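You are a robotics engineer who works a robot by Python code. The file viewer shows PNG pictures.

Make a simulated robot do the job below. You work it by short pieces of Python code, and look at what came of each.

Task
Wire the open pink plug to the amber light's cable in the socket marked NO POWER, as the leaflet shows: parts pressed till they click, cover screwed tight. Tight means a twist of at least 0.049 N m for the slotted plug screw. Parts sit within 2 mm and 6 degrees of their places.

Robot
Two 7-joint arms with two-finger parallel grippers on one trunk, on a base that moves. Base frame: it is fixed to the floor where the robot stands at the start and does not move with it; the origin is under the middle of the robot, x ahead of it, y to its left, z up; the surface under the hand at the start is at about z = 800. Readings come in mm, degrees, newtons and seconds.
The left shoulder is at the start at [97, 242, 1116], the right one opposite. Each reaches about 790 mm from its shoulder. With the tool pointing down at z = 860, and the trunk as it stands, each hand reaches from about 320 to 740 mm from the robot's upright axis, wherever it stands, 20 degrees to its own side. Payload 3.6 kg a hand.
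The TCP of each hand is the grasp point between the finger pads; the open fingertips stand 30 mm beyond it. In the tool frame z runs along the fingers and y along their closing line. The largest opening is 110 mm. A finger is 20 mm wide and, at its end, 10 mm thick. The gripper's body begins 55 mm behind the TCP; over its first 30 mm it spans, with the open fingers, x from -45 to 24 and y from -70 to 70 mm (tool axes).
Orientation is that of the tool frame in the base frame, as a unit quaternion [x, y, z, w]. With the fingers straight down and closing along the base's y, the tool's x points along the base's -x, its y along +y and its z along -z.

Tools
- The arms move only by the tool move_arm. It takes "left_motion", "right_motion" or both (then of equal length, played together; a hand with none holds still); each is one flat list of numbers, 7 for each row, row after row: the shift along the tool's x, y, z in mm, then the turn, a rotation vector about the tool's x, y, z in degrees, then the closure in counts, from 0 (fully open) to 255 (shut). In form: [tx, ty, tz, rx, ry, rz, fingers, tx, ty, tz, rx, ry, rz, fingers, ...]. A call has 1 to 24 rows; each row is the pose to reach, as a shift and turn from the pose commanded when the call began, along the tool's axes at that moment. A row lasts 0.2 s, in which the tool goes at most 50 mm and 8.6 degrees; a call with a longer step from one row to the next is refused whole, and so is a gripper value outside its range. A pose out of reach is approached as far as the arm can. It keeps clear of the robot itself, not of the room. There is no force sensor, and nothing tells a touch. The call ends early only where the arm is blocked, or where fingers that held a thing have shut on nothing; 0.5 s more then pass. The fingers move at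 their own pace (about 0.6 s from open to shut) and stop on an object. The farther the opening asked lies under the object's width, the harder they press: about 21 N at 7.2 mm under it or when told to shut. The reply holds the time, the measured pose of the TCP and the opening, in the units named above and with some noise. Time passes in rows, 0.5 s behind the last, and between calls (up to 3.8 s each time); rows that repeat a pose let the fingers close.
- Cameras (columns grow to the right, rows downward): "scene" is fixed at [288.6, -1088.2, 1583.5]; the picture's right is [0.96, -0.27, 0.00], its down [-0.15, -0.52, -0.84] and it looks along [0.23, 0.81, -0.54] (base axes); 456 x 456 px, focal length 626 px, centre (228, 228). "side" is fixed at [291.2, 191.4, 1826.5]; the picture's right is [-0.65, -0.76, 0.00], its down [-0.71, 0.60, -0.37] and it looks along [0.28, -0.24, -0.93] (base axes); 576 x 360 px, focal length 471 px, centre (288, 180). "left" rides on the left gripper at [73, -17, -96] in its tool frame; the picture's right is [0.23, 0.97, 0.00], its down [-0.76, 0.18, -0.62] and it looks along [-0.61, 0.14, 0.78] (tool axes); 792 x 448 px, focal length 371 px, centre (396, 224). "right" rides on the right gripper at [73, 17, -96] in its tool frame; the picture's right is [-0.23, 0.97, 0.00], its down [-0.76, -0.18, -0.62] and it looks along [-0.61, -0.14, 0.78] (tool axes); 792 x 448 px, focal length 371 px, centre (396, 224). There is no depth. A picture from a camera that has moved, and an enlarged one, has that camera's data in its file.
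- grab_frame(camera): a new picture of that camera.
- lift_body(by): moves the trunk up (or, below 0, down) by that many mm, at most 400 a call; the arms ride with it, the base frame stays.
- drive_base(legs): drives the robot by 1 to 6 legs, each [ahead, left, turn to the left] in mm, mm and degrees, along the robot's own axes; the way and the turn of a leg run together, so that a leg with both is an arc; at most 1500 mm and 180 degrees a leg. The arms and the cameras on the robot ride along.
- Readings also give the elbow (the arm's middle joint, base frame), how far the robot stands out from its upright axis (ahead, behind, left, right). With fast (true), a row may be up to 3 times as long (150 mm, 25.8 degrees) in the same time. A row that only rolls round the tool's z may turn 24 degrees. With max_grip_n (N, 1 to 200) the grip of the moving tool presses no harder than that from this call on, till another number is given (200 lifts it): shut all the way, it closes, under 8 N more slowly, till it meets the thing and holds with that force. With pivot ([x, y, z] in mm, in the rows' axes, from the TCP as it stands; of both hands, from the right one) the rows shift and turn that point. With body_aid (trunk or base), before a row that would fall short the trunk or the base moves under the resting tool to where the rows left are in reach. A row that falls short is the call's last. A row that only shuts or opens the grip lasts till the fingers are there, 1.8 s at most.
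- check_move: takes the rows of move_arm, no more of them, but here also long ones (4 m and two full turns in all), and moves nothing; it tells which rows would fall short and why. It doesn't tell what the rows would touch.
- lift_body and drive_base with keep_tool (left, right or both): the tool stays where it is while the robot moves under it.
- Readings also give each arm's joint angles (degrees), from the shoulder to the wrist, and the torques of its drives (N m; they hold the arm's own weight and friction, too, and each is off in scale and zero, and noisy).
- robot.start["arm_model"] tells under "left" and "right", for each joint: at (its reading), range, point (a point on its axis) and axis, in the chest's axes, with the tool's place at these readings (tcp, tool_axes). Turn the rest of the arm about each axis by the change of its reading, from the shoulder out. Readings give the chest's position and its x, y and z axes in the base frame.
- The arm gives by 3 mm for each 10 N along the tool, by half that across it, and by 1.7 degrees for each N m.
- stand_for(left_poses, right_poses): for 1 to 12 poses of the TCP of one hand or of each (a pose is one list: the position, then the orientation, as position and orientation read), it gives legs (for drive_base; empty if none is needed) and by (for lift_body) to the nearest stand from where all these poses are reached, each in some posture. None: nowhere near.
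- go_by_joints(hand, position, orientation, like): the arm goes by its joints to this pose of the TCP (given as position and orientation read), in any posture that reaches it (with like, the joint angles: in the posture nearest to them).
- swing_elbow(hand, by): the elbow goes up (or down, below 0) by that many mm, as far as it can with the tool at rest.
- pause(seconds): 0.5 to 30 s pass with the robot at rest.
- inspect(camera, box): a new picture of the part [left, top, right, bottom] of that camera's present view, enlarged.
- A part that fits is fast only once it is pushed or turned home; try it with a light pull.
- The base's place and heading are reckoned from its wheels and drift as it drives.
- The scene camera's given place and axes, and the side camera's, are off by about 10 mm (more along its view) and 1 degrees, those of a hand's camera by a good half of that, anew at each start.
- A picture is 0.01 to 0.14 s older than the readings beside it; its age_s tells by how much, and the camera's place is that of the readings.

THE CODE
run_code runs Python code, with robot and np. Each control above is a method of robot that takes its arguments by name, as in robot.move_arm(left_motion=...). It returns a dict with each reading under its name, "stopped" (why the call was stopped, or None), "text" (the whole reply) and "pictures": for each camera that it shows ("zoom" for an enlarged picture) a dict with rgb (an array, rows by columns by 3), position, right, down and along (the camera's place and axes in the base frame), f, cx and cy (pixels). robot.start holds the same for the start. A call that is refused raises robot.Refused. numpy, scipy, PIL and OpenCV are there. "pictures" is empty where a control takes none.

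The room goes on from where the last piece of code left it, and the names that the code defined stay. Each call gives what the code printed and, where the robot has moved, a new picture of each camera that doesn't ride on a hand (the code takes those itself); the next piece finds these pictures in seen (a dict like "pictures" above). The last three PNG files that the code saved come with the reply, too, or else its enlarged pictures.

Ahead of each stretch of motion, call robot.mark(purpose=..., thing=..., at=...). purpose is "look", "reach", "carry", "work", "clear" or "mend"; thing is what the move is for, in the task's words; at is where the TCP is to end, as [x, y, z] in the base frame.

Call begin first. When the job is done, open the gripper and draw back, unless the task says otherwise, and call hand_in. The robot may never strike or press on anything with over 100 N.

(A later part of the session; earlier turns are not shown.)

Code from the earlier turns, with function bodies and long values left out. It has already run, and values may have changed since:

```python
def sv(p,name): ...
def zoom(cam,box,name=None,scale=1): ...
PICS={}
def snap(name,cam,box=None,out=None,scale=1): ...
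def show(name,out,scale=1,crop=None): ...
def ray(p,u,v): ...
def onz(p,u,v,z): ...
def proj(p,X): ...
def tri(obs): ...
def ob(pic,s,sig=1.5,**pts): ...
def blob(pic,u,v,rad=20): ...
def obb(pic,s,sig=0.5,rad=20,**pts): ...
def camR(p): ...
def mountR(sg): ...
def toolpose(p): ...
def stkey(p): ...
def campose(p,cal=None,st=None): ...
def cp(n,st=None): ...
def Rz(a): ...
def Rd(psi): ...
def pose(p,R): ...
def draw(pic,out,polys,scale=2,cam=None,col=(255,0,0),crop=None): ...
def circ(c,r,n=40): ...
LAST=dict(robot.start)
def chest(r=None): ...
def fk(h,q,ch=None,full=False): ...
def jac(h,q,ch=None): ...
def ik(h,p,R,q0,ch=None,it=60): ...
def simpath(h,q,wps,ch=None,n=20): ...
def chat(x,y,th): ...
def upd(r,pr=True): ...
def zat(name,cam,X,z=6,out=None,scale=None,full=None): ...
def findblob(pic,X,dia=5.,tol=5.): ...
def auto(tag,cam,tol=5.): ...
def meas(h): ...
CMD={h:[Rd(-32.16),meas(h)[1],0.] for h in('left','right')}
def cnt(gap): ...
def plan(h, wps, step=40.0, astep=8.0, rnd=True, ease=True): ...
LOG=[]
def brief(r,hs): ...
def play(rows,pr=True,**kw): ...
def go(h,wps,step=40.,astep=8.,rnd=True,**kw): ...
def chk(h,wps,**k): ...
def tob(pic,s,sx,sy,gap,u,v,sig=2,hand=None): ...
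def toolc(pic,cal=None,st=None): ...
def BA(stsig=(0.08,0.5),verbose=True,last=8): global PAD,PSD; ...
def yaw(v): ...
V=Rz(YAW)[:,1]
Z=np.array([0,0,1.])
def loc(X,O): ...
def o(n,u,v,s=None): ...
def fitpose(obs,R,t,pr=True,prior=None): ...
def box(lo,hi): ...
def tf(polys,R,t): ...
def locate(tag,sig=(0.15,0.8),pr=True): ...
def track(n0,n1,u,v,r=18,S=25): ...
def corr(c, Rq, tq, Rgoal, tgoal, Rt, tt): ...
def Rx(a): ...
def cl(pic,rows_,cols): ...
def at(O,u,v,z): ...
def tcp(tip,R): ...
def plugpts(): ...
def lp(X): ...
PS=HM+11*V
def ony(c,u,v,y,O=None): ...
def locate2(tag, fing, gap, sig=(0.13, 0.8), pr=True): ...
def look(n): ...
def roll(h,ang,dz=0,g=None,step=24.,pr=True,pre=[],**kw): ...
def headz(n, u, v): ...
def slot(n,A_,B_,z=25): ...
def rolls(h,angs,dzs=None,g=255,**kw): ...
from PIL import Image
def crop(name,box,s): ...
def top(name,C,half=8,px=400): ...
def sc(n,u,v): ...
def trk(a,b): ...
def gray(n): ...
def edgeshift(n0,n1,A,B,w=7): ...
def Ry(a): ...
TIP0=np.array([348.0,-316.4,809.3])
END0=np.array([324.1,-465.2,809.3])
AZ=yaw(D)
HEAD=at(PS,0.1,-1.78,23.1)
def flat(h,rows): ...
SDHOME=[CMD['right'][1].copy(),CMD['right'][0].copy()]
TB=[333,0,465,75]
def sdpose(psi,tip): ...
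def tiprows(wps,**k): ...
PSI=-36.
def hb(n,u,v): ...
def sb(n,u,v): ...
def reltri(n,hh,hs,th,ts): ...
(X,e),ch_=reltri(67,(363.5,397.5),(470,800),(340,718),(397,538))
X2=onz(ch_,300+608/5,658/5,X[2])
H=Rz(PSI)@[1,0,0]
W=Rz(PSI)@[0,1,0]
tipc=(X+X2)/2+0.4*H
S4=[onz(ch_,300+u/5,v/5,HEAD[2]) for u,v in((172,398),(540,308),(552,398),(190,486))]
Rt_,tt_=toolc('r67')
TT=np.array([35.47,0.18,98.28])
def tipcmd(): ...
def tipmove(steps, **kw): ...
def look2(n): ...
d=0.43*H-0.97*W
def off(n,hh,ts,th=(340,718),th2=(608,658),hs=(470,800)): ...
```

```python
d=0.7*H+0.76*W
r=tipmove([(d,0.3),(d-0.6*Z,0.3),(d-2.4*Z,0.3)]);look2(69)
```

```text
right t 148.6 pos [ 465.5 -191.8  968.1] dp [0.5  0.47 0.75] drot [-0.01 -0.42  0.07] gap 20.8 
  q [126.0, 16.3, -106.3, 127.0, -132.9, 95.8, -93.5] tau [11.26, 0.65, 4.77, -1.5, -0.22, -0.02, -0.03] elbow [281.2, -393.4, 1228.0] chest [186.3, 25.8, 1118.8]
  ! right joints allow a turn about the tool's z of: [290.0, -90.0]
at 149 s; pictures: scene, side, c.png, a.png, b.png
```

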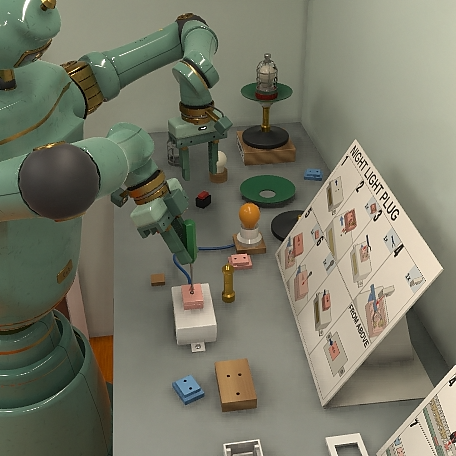

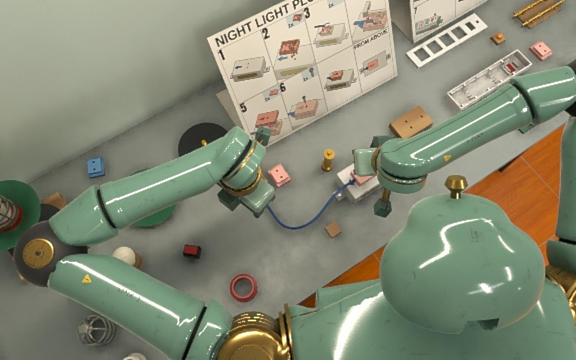

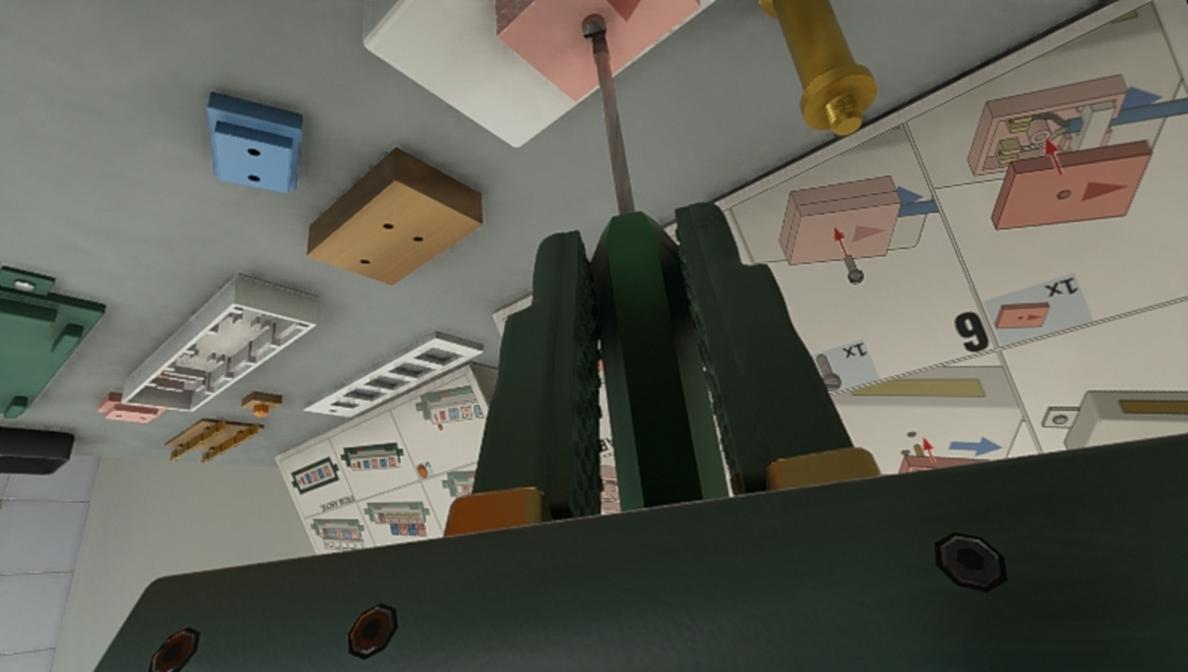

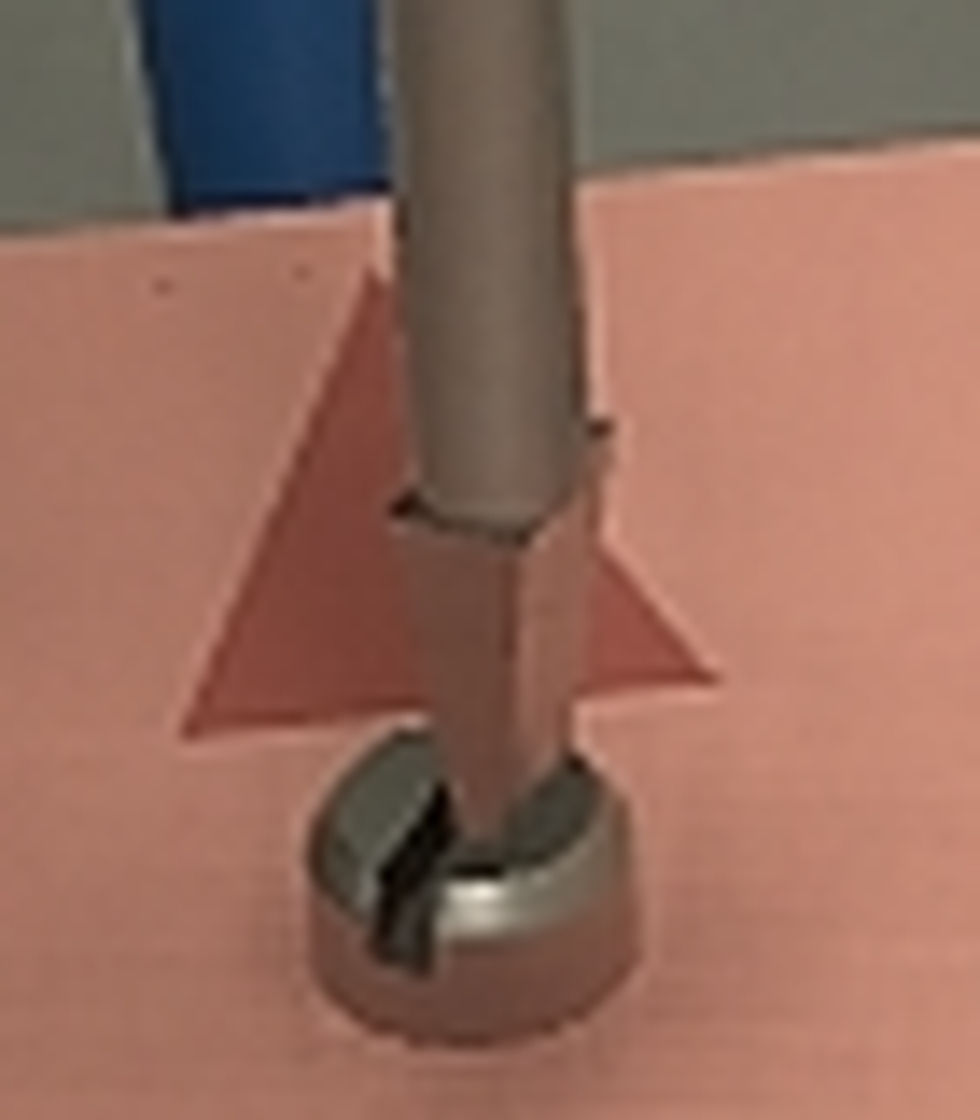

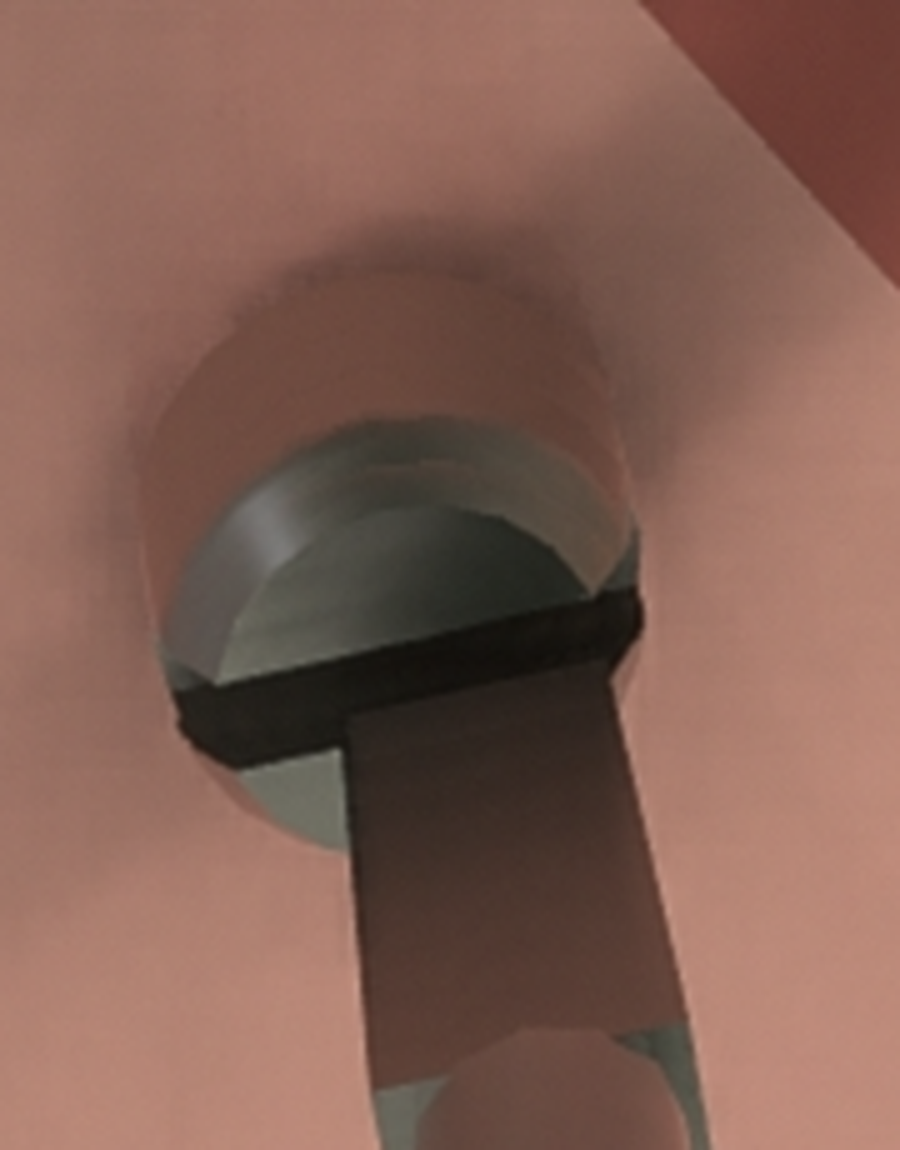

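```python
e69=off(69,(414,684),(457,843))
d=-0.9*H-0.8*W
r=tipmove([(0.5*d+0.5*Z,0),(d+0.5*Z,0),(d-0.3*Z,0),(0.8*d-1.3*Z,0)]);look2(70)
```

```text
[0.08, 0.08] blade yaw 50.88888281961586 offset h,w,z [ 0.78  0.82 -0.12] tip-cmd h,w,z [-0.01  0.85 -0.11]
right t 149.7 pos [ 463.6 -193.2  964.9] dp [-0.44 -0.84 -1.15] drot [ 0.07 -0.18  0.09] gap 20.8 
  q [125.8, 16.4, -106.5, 127.1, -133.0, 95.7, -93.5] tau [10.38, 0.49, 4.44, -1.66, -0.14, -0.04, 0.0] elbow [282.9, -394.6, 1232.1] chest [186.0, 25.9, 1118.9]
  ! right joints allow a turn about the tool's z of: [290.0, -90.0]
at 150 s; pictures: scene, side, c.png, a.png, b.png
```

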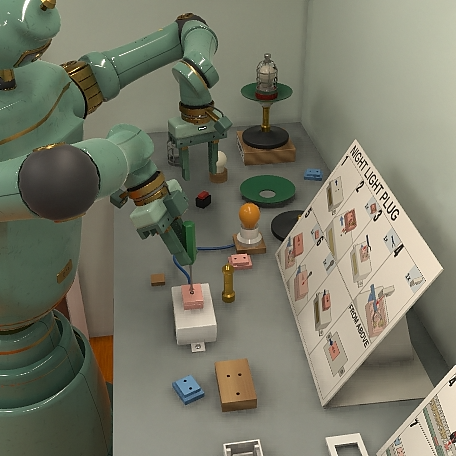

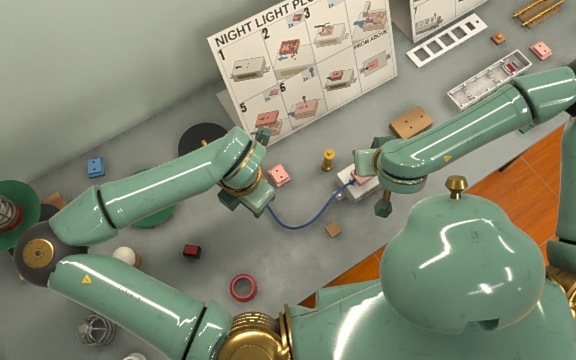

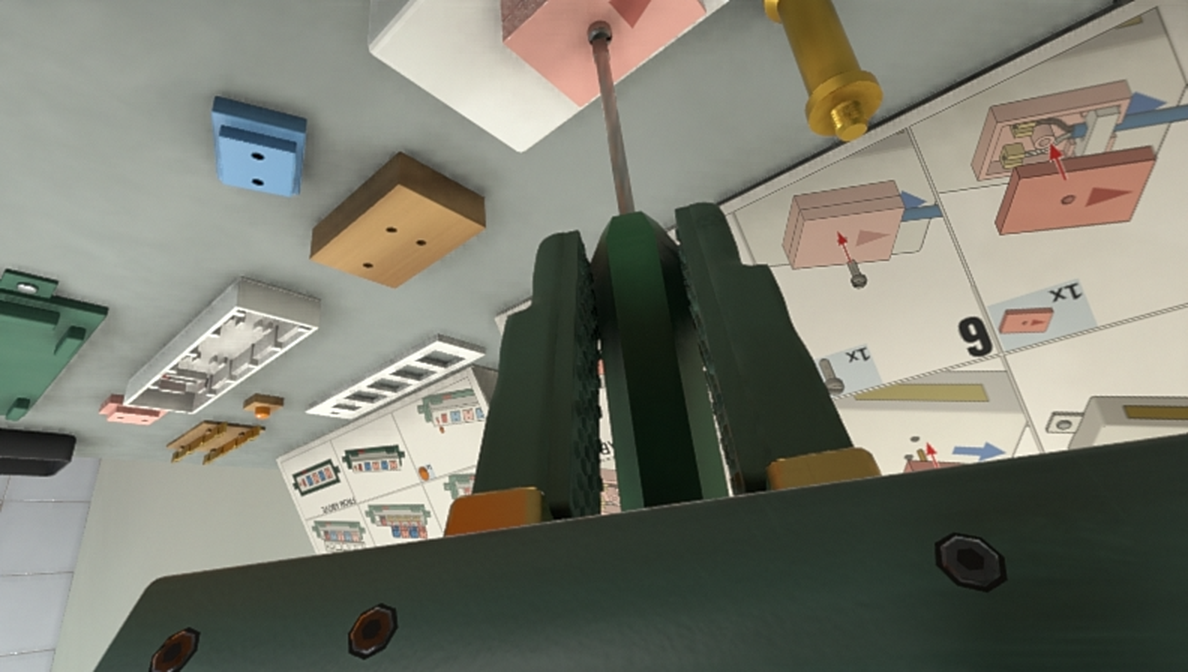

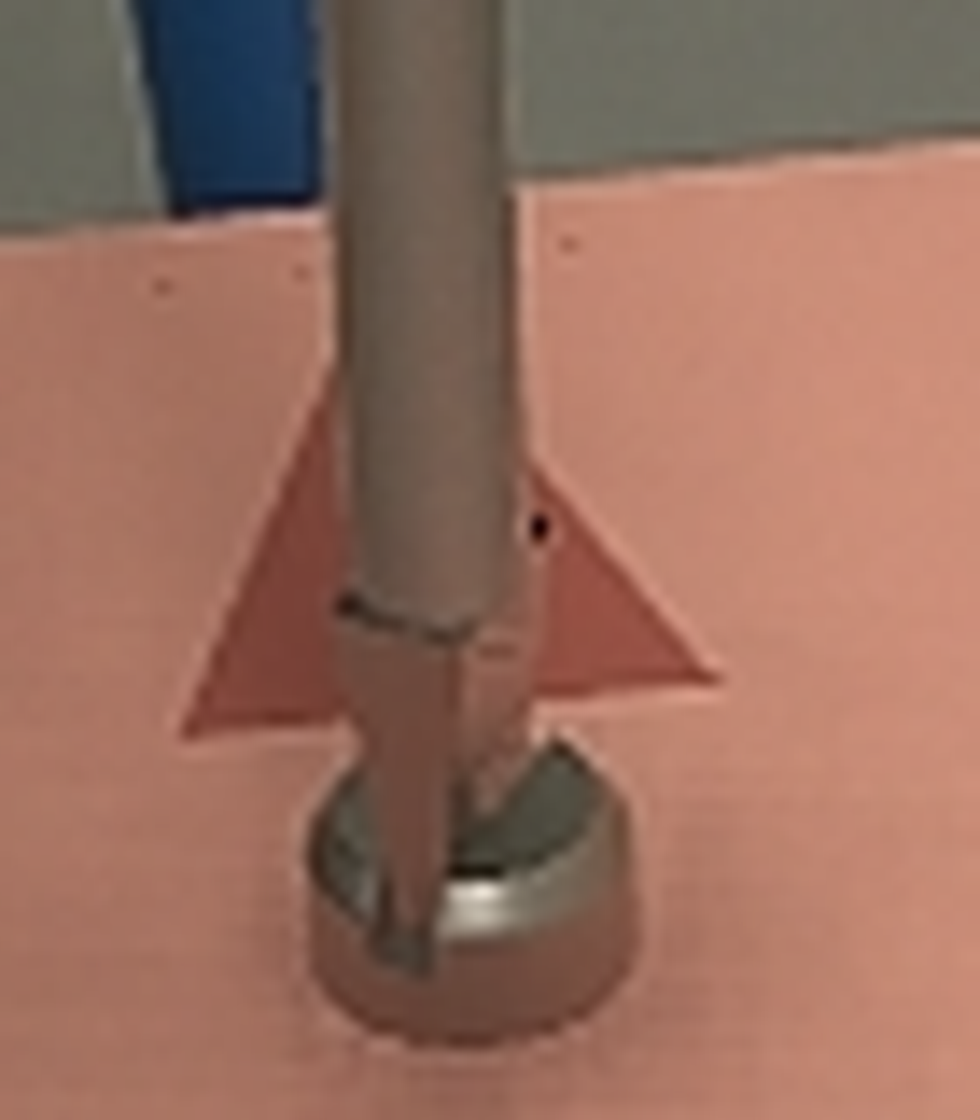

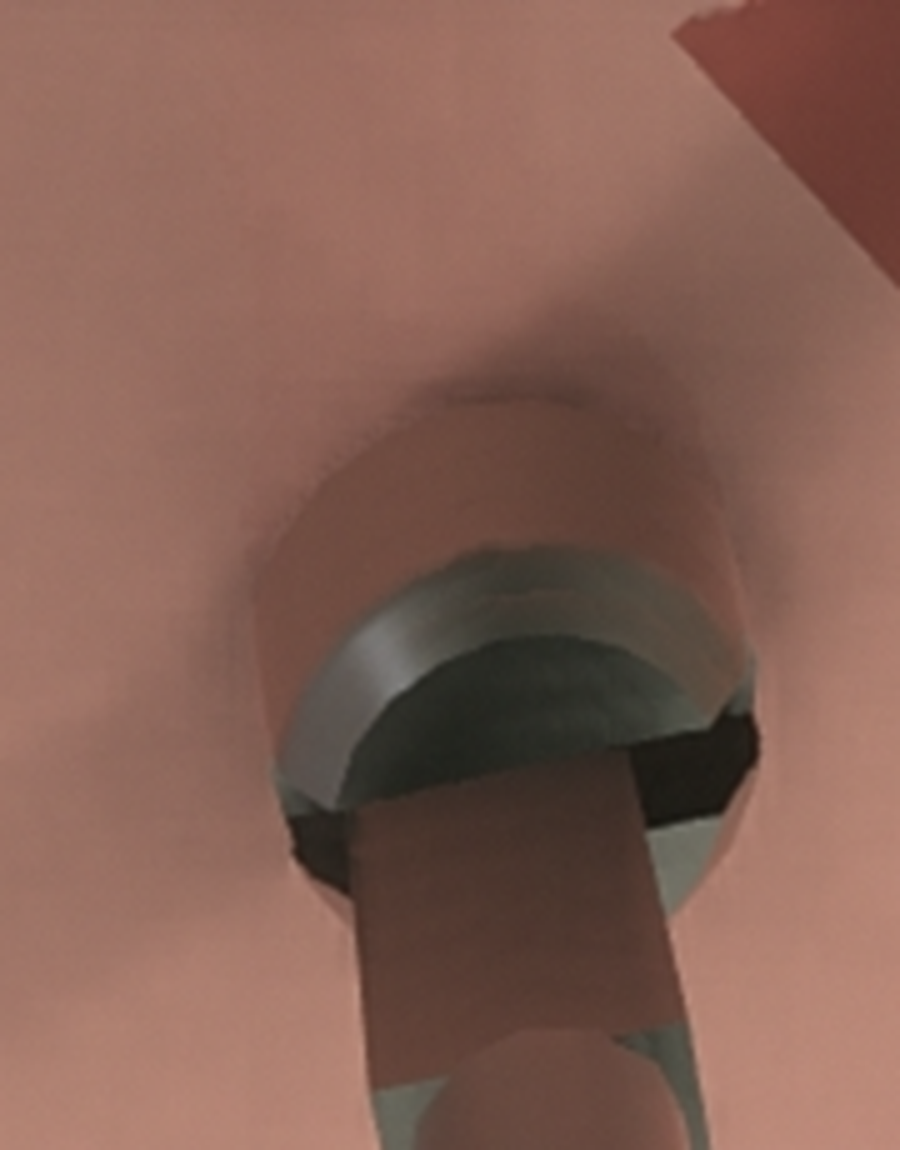

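```python
e70=off(70,(531,817),(397,942))
REF=[dict(L) for L,_ in LOG if L['clock'] in(147.0,147.8,148.6,149.7)]
def wrench(L,ref):
    J,R_,p_=jac('right',L['right_joint angles'],chest(L));Jt=(J[:3]+np.cross(J[3:].T,R_@TT).T)/1000
    A=np.c_[Jt.T,-J[5]];d=np.array(L['right_joint torques'])-ref;w=1/np.array([.6,.6,.3,.25,.07,.06,.025])
    A=A*w[:,None];x=np.linalg.lstsq(A,d*w,rcond=None)[0];return np.round(x,3),np.round(np.sqrt(np.diag(np.linalg.inv(A.T@A))),3)
ref=np.mean([L['right_joint torques'] for L in REF[:2]],0)
np.set_printoptions(precision=3)
for L in REF: print(L['clock'],wrench(L,ref))
d=0.3*W-1.8*Z
r=tipmove([(d,-1),(d,-6),(d,-11),(d,-15),(d,-17),(d,-18)]);look2(71);print(wrench(LAST,ref))
Image.fromarray(np.hstack([top('r%db'%n,HEAD,6,500) for n in(70,71)])).save('c.png')
```

```text
[0.05, 0.05] blade yaw 51.46101949443035 offset h,w,z [-0.23 -0.51 -2.16] tip-cmd h,w,z [-0.3   0.16 -0.85]
147.0 (array([-0.277, -0.011,  0.482,  0.029]), array([0.379, 0.339, 0.977, 0.026]))
147.8 (array([ 0.278,  0.014, -0.49 , -0.029]), array([0.382, 0.336, 0.985, 0.026]))
148.6 (array([ 0.797, -0.167, -4.342, -0.004]), array([0.392, 0.335, 0.985, 0.026]))
149.7 (array([ 1.196, -0.176, -6.132,  0.024]), array([0.389, 0.334, 0.987, 0.026]))
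right t 151.2 pos [ 465.4 -189.4  965.6] dp [-2.009 -0.642  1.354] drot [-0.344  0.006  0.493] gap 20.8 
  q [125.9, 10.1, -106.3, 120.9, -130.6, 104.3, -82.6] tau [10.34, 0.75, 4.03, -1.54, 0.32, -0.13, 0.17] elbow [307.6, -364.3, 1229.9] chest [185.9, 25.6, 1118.8]
  ! right joints allow a turn about the tool's z of: [280.0, -100.0]
(array([ 0.415,  0.874, -8.254,  0.205]), array([0.306, 0.385, 0.939, 0.026]))
at 151 s; pictures: scene, side, a.png, b.png, c.png
```

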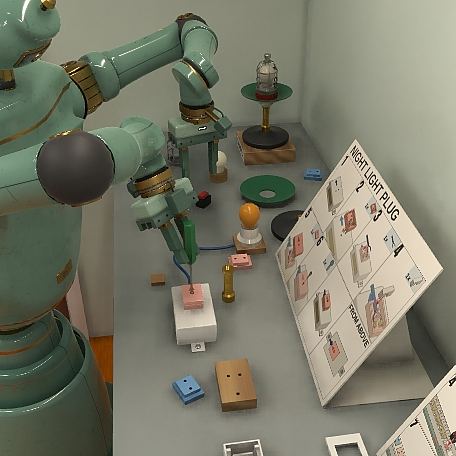

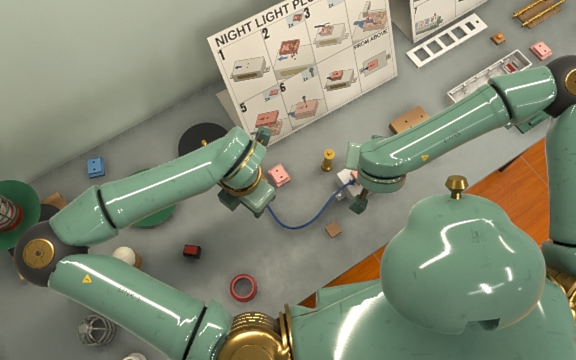

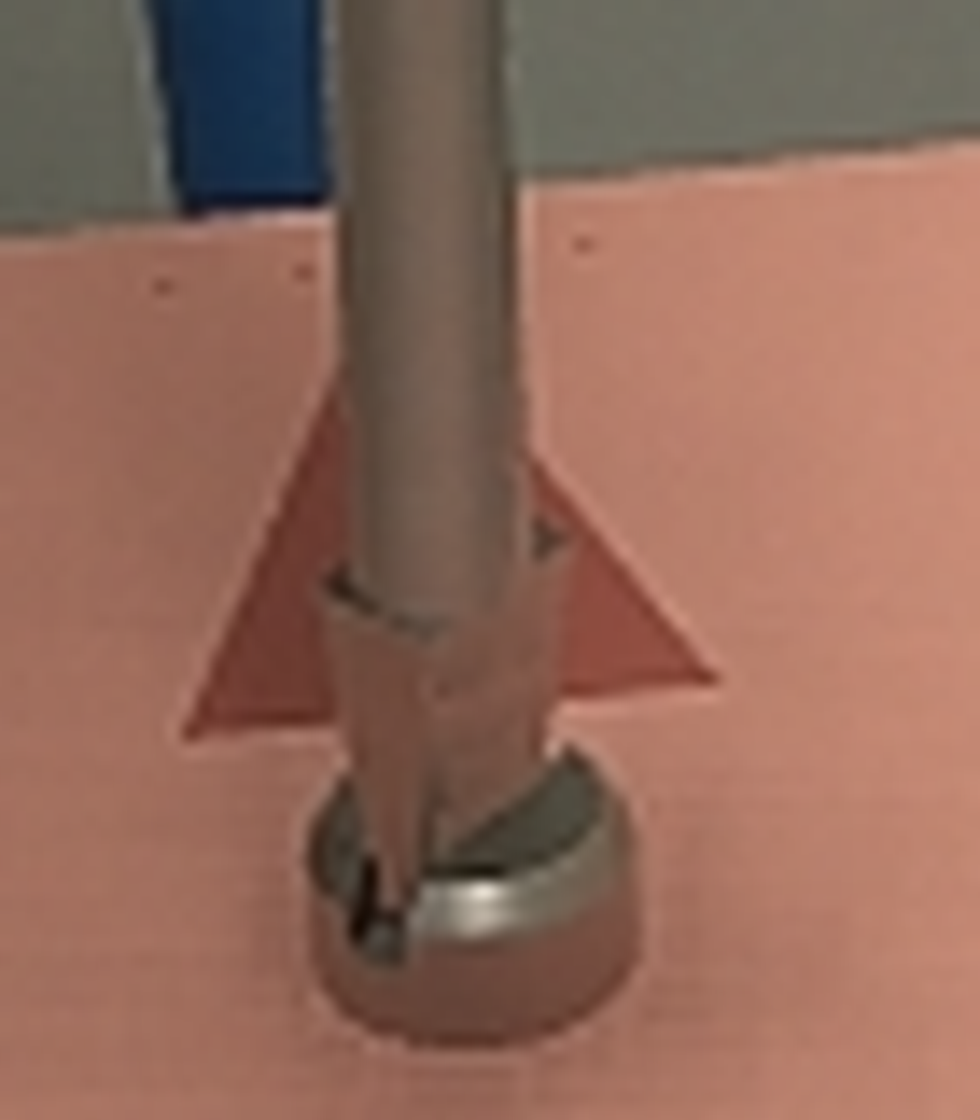

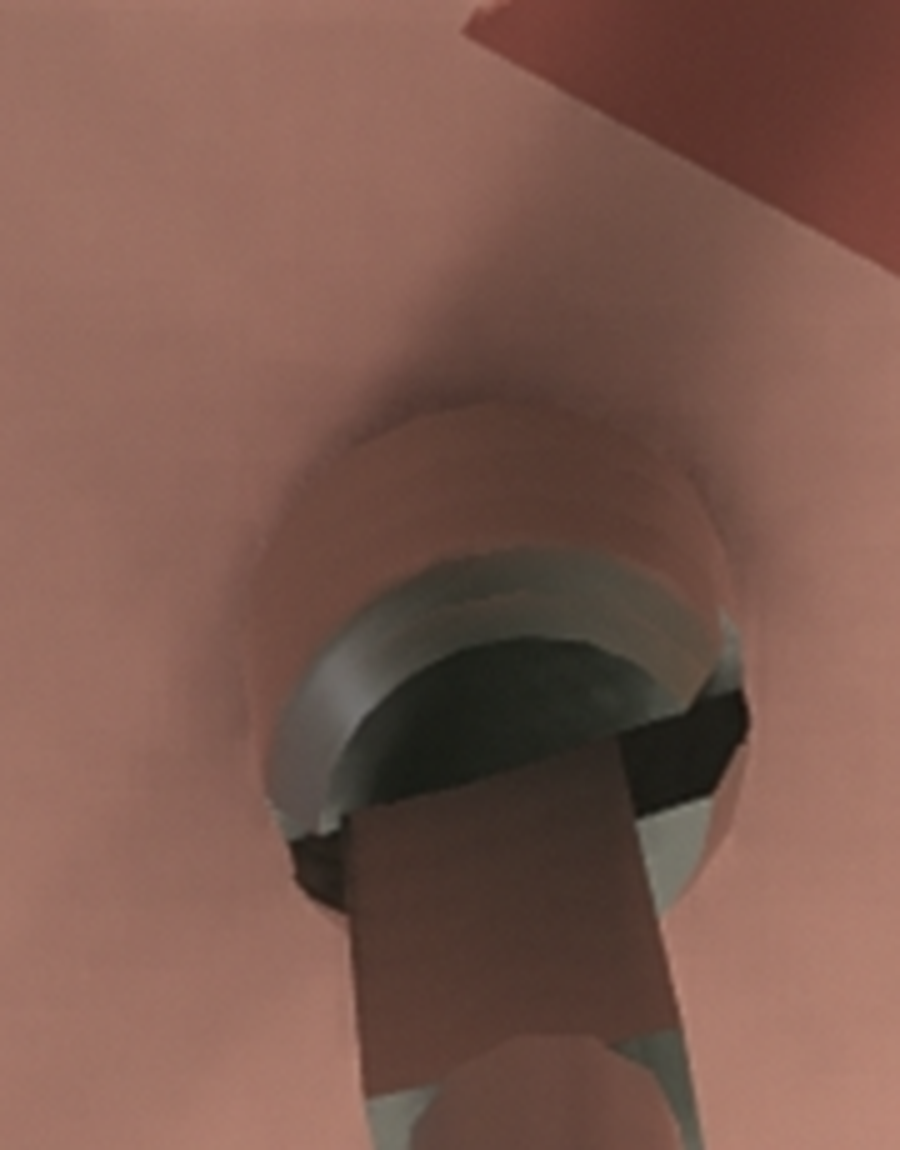

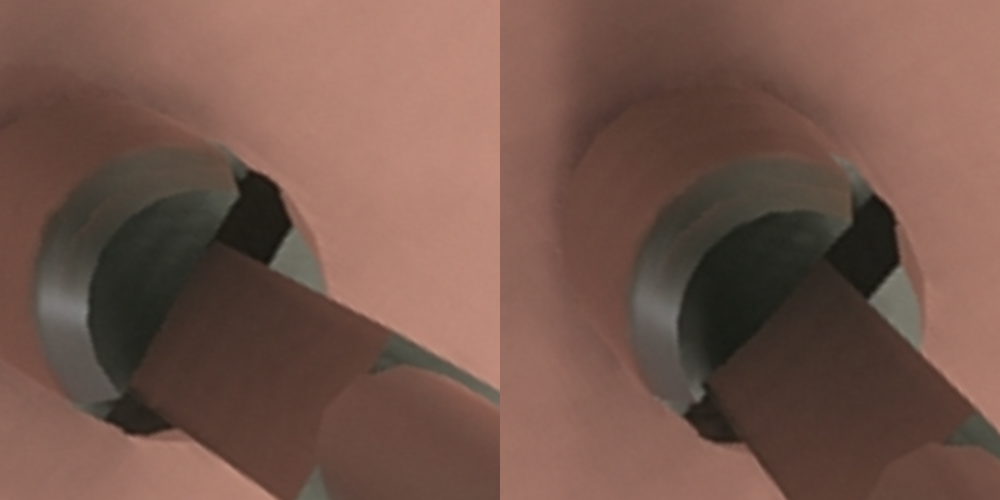

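```python
robot.mark(purpose='carry',thing='screwdriver back to its place',at=[float(x) for x in SDHOME[0]])
T0=tipcmd();R0_=CMD['right'][0];keepc=CMD['right']
rows=[(T0+dz*Z-Rz(a)@R0_@TT,Rz(a)@R0_,255) for dz,a in((1,2.5),(4,3.5),(9,3.5))]
CMD['right']=[rows[-1][1],rows[-1][0],255]
TH=SDHOME[0]+SDHOME[1]@TT
rows+=tiprows([(T0+26*Z,None,255),([448,-228,890],Rd(-62)@Ry(-12),255),([380,-302,872],Rd(AZ+185)@Ry(45),255),(TH+[3,0,28],SDHOME[1],255),(TH+[0,0,8],SDHOME[1],255)],step=30,astep=8)
CMD['right']=keepc
t_=robot.check_move(right_motion=flat('right',rows))['text'];print(len(rows),t_)
if 'every row' in t_:
    r=play({'right':rows})
    snap('r72b','right',TB,'a.png',1.5);snap('r72','right',None,'b.png',1.5)
    print(track('r65b','r72b',395,160,r=45,S=60))
    zat('s72','side',PS+12*Z+10*V,6);show('s72','c.png',6,(210,70,410,260))
```

```text
19 every row is in reach
right t 155.3 pos [ 331.6 -417.5  833.2] dp [ 0.294 -0.923 -1.241] drot [-0.042 -0.144  0.238] gap 20.8 
  q [80.0, 63.8, -94.2, 81.3, -63.4, 97.8, -144.4] tau [12.08, 3.77, 6.2, 0.99, 0.82, 0.61, -0.03] elbow [58.4, -498.1, 1050.6] chest [186.4, 25.6, 1118.8]
  ! right joints allow a turn about the tool's z of: [330.0, -30.0]
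(array([-8.28 ,  2.116]), np.float32(0.9930386))
at 155 s; pictures: scene, side, a.png, b.png, c.png
```

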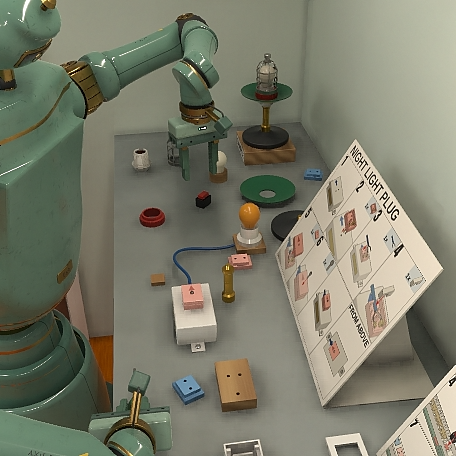

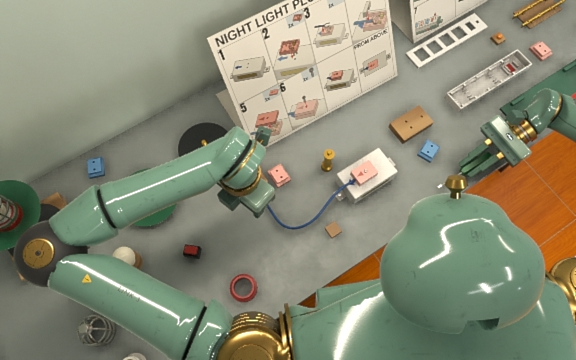

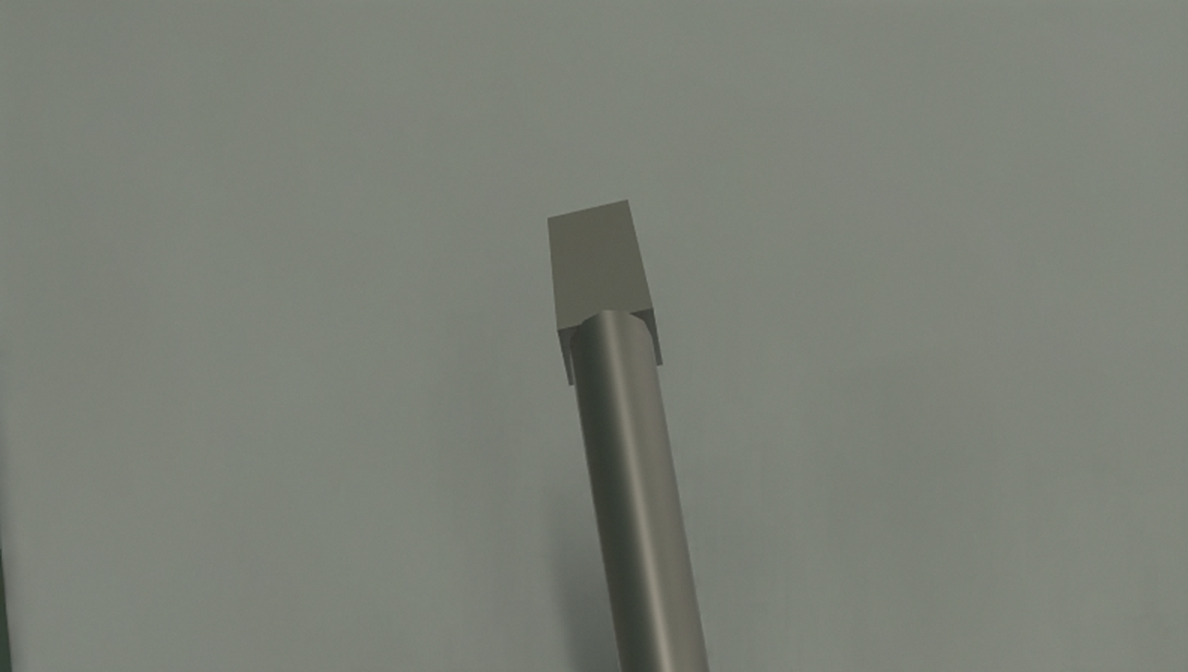

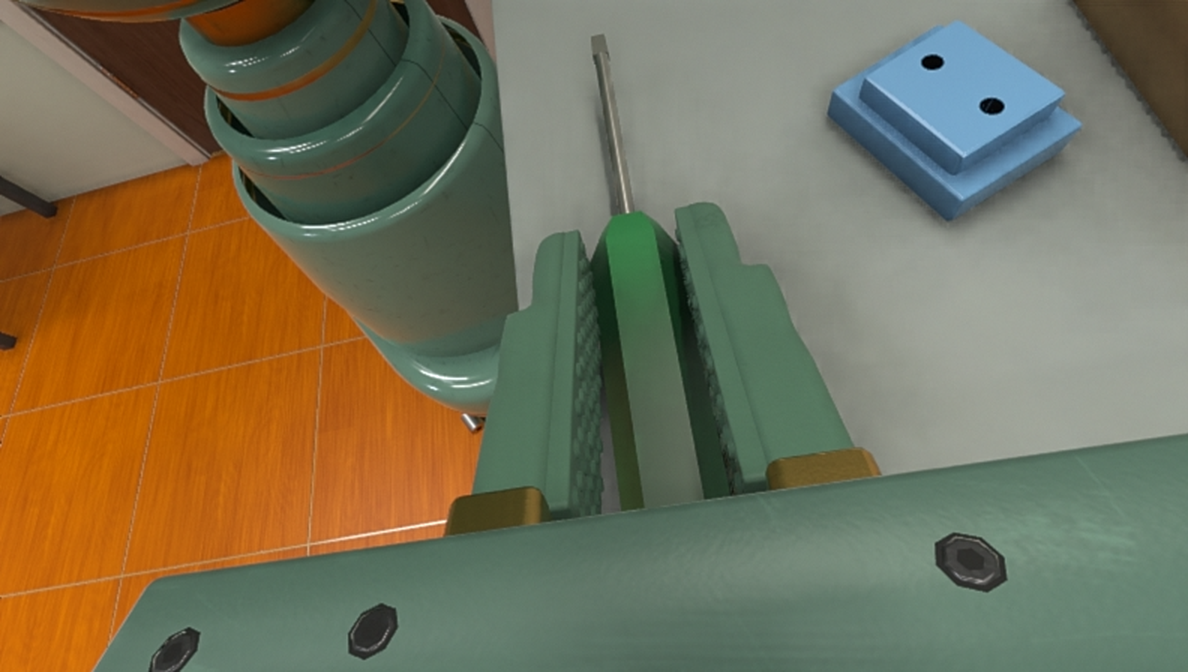

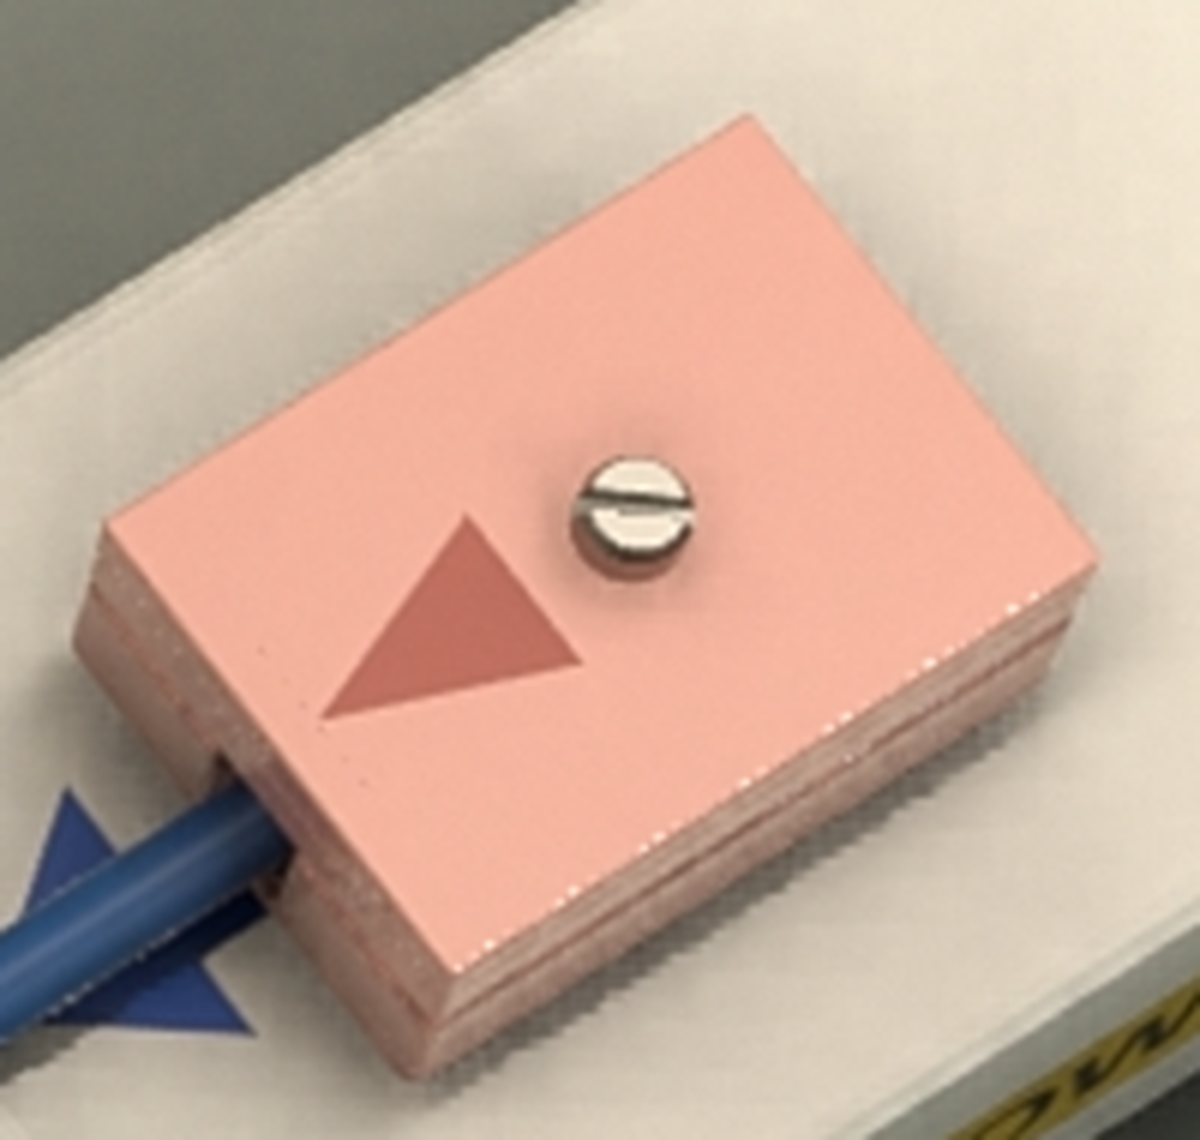

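```python
ph_,Rh_=SDHOME
r=play({'right':[(ph_+[0,0,3],Rh_,255),(ph_+[0,0,0.3],Rh_,255)]})
robot.mark(purpose='clear',thing='screwdriver',at=[float(x) for x in ph_+[10,0,110]])
if not r['stopped']:
    r=play({'right':[(ph_+[0,0,0.3],Rh_,cnt(42)),(ph_+[0,0,6],Rh_,cnt(44)),(ph_+[0,0,25],Rh_,cnt(50)),(ph_+[3,0,58],Rh_@Ry(-7),cnt(55)),(ph_+[7,0,90],Rh_@Ry(-14),cnt(55)),(ph_+[10,0,110],Rh_@Ry(-20),cnt(55))]})
zat('s73d','side',(TIP0+END0)/2,6,'a.png',2)
zat('c73','scene',PS+15*Z,6,'b.png',2.4)
snap('s73','side');snap('c73f','scene')
st=robot.start['pictures']
A_=np.vstack([np.asarray(st['side']['rgb']),np.asarray(PICS['s73']['rgb'])]).astype(np.uint8)
Image.fromarray(A_).resize((1152,1440),Image.LANCZOS).save('c.png')
```

```text
right t 156.0 pos [ 330.7 -415.7  825.2] dp [-0.606  0.877 -1.541] drot [-0.117 -0.208  0.193] gap 20.8 
  q [79.2, 63.3, -94.3, 80.4, -63.5, 97.4, -145.1] tau [11.79, 4.43, 6.16, 0.7, 0.87, 0.58, -0.02] elbow [62.3, -495.2, 1046.5] chest [186.2, 25.5, 1118.8]
  ! right joints allow a turn about the tool's z of: [330.0, -30.0]
right t 157.9 pos [ 340.8 -418.   935.8] dp [-0.506 -1.423 -0.641] drot [ 0.18   0.143 -0.114] gap 54.9 
  q [96.6, 70.2, -89.5, 99.5, -81.0, 99.0, -118.4] tau [10.94, 0.98, 7.23, -0.16, 0.77, 0.37, -0.08] elbow [34.3, -500.1, 1098.7] chest [186.3, 25.6, 1118.7]
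  ! right joints allow a turn about the tool's z of: [290.0, -50.0]
at 158 s; pictures: scene, side, a.png, b.png, c.png
```

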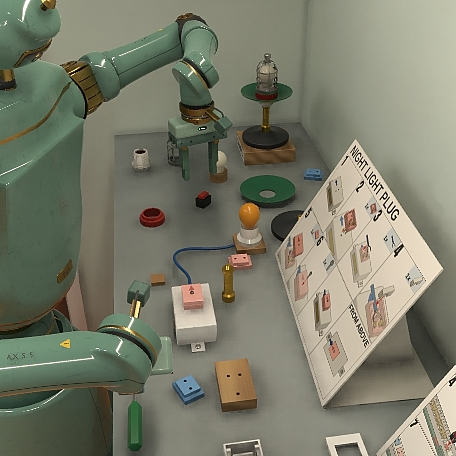

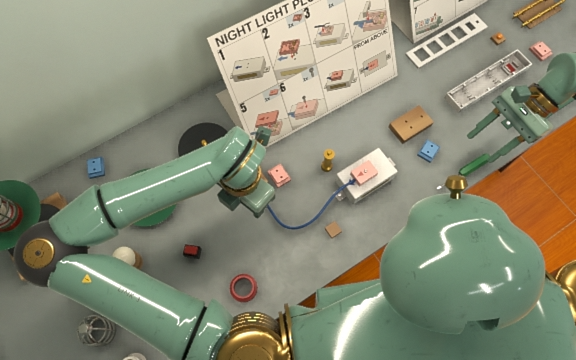

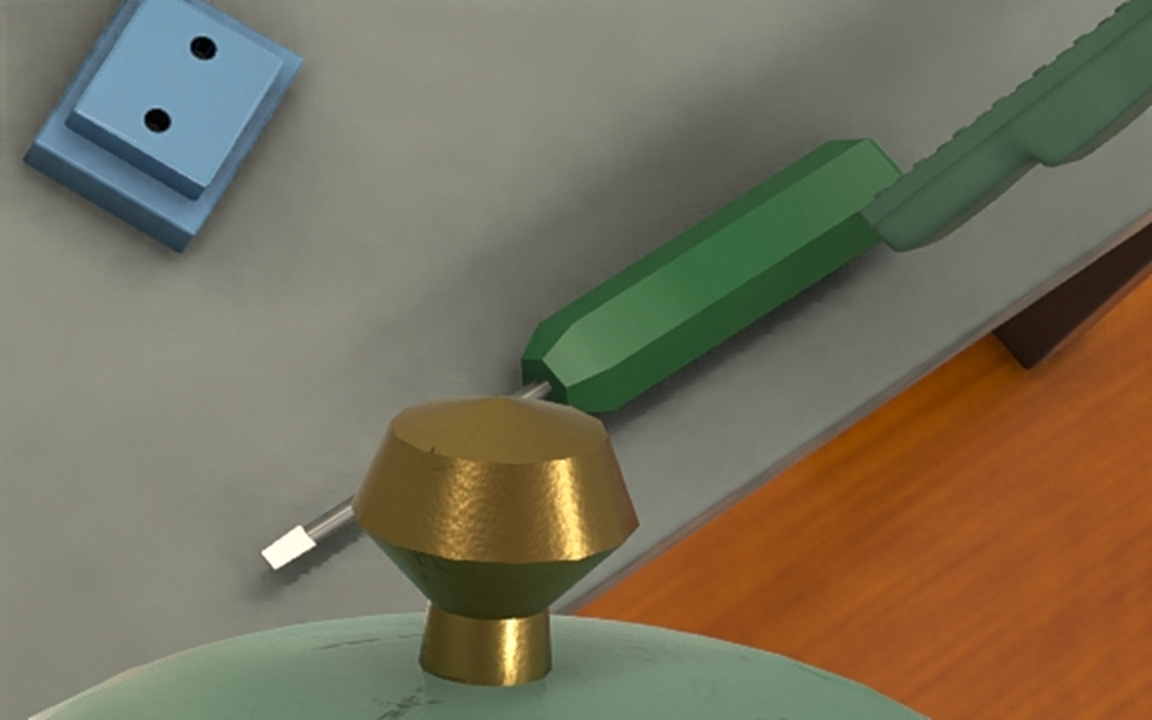

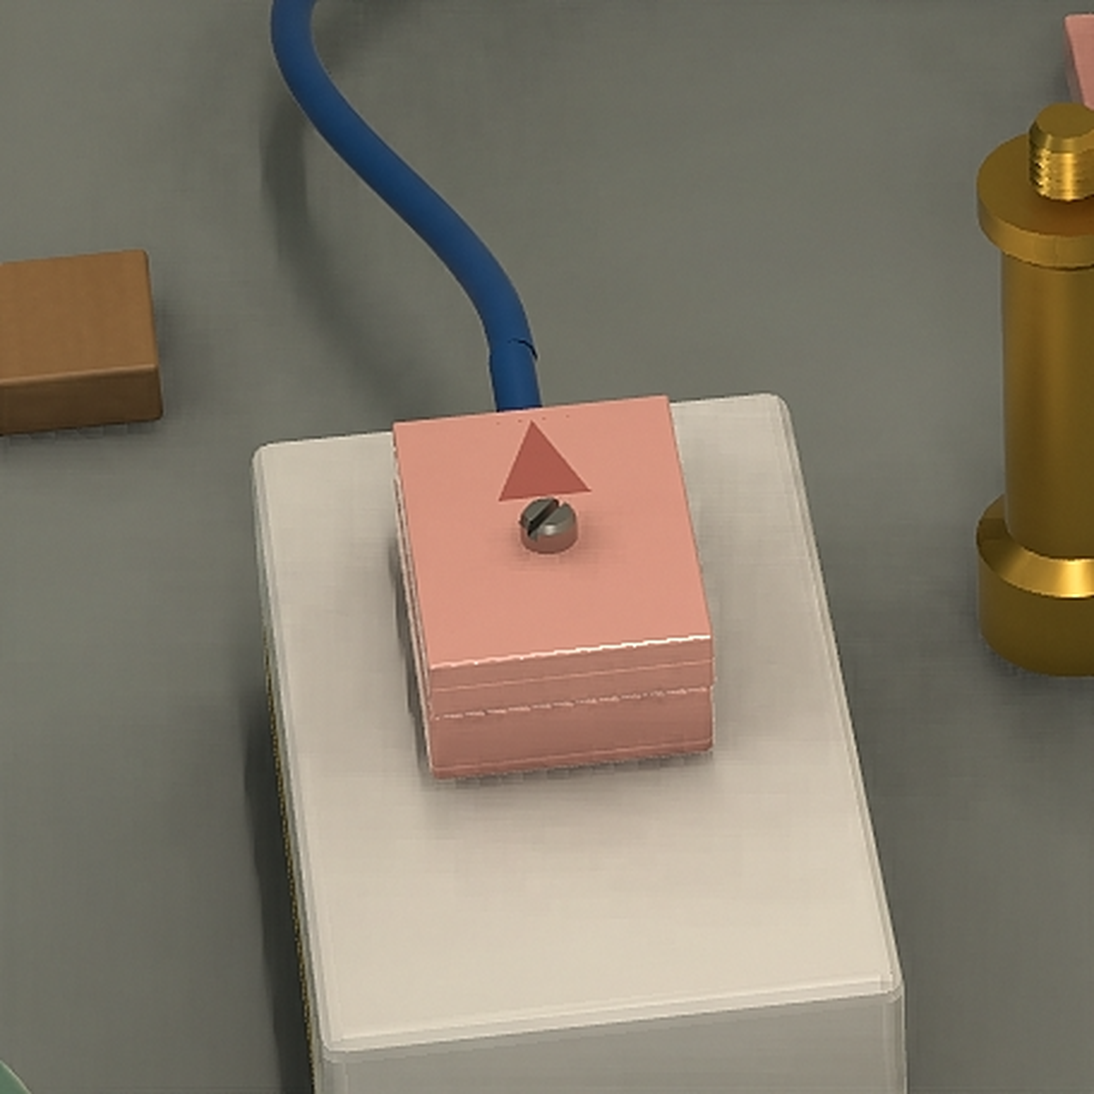

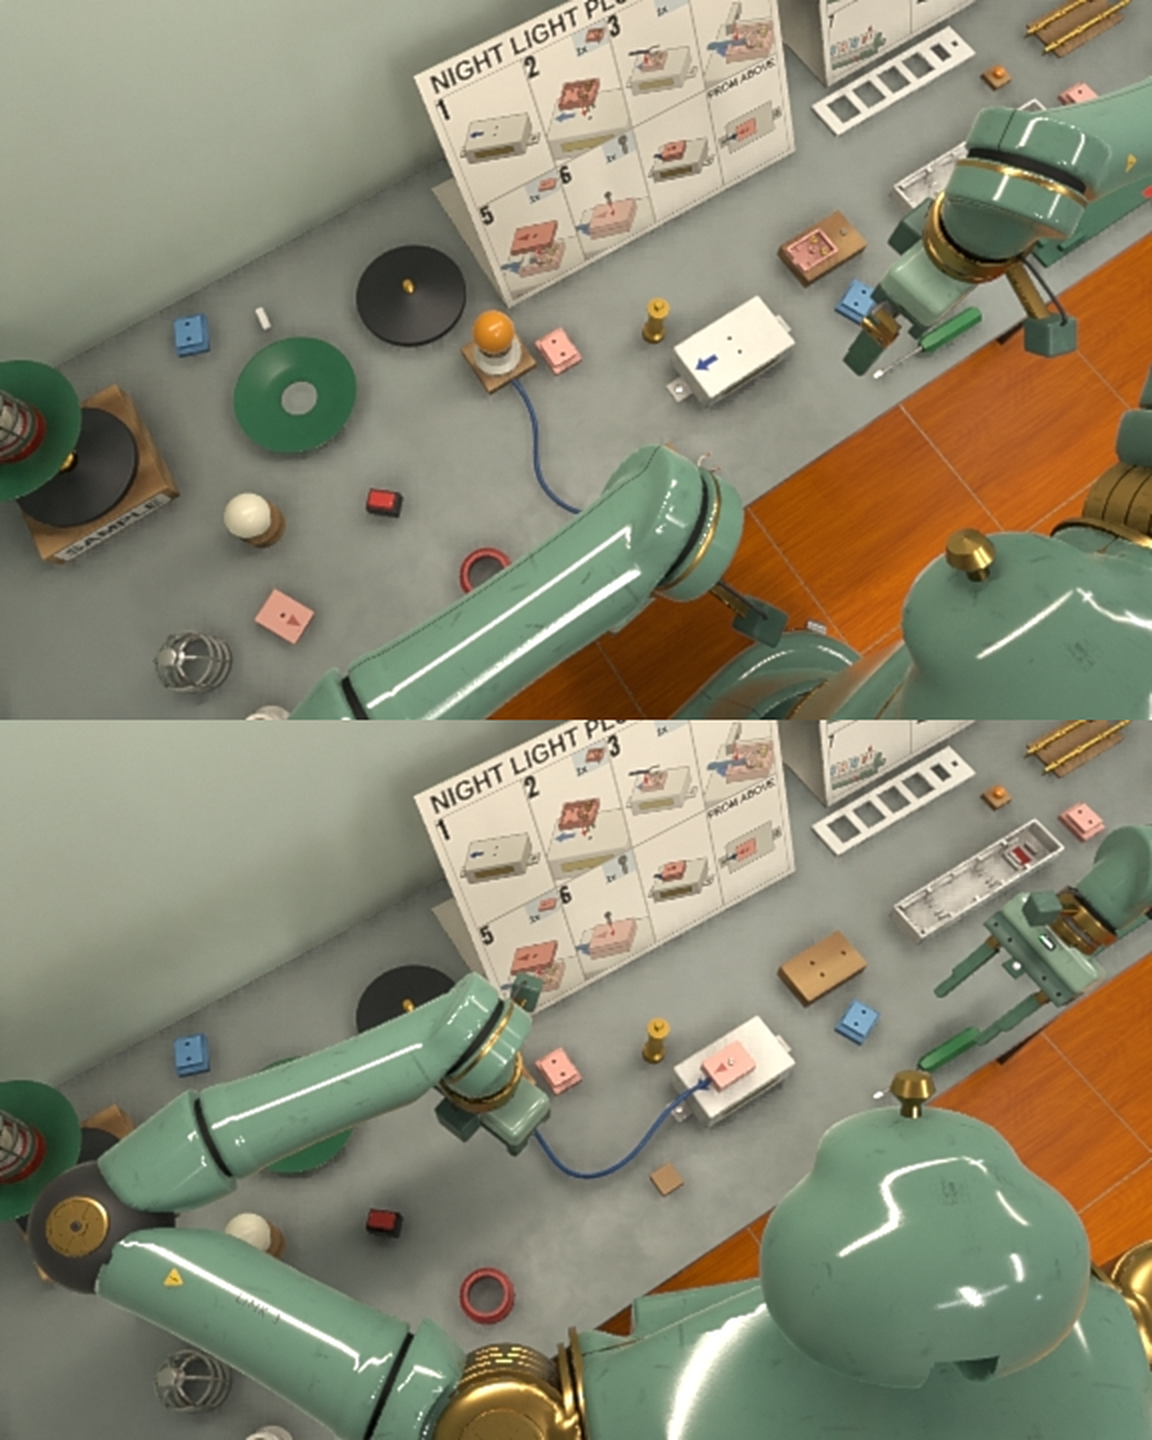

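```python
A_=np.hstack([np.asarray(st['scene']['rgb'])[:,90:400],np.asarray(PICS['c73f']['rgb'])[:,90:400]]).astype(np.uint8)
Image.fromarray(A_).resize((1550,1140),Image.LANCZOS).save('a.png')
```

```text
at 158 s; pictures: a.png
```

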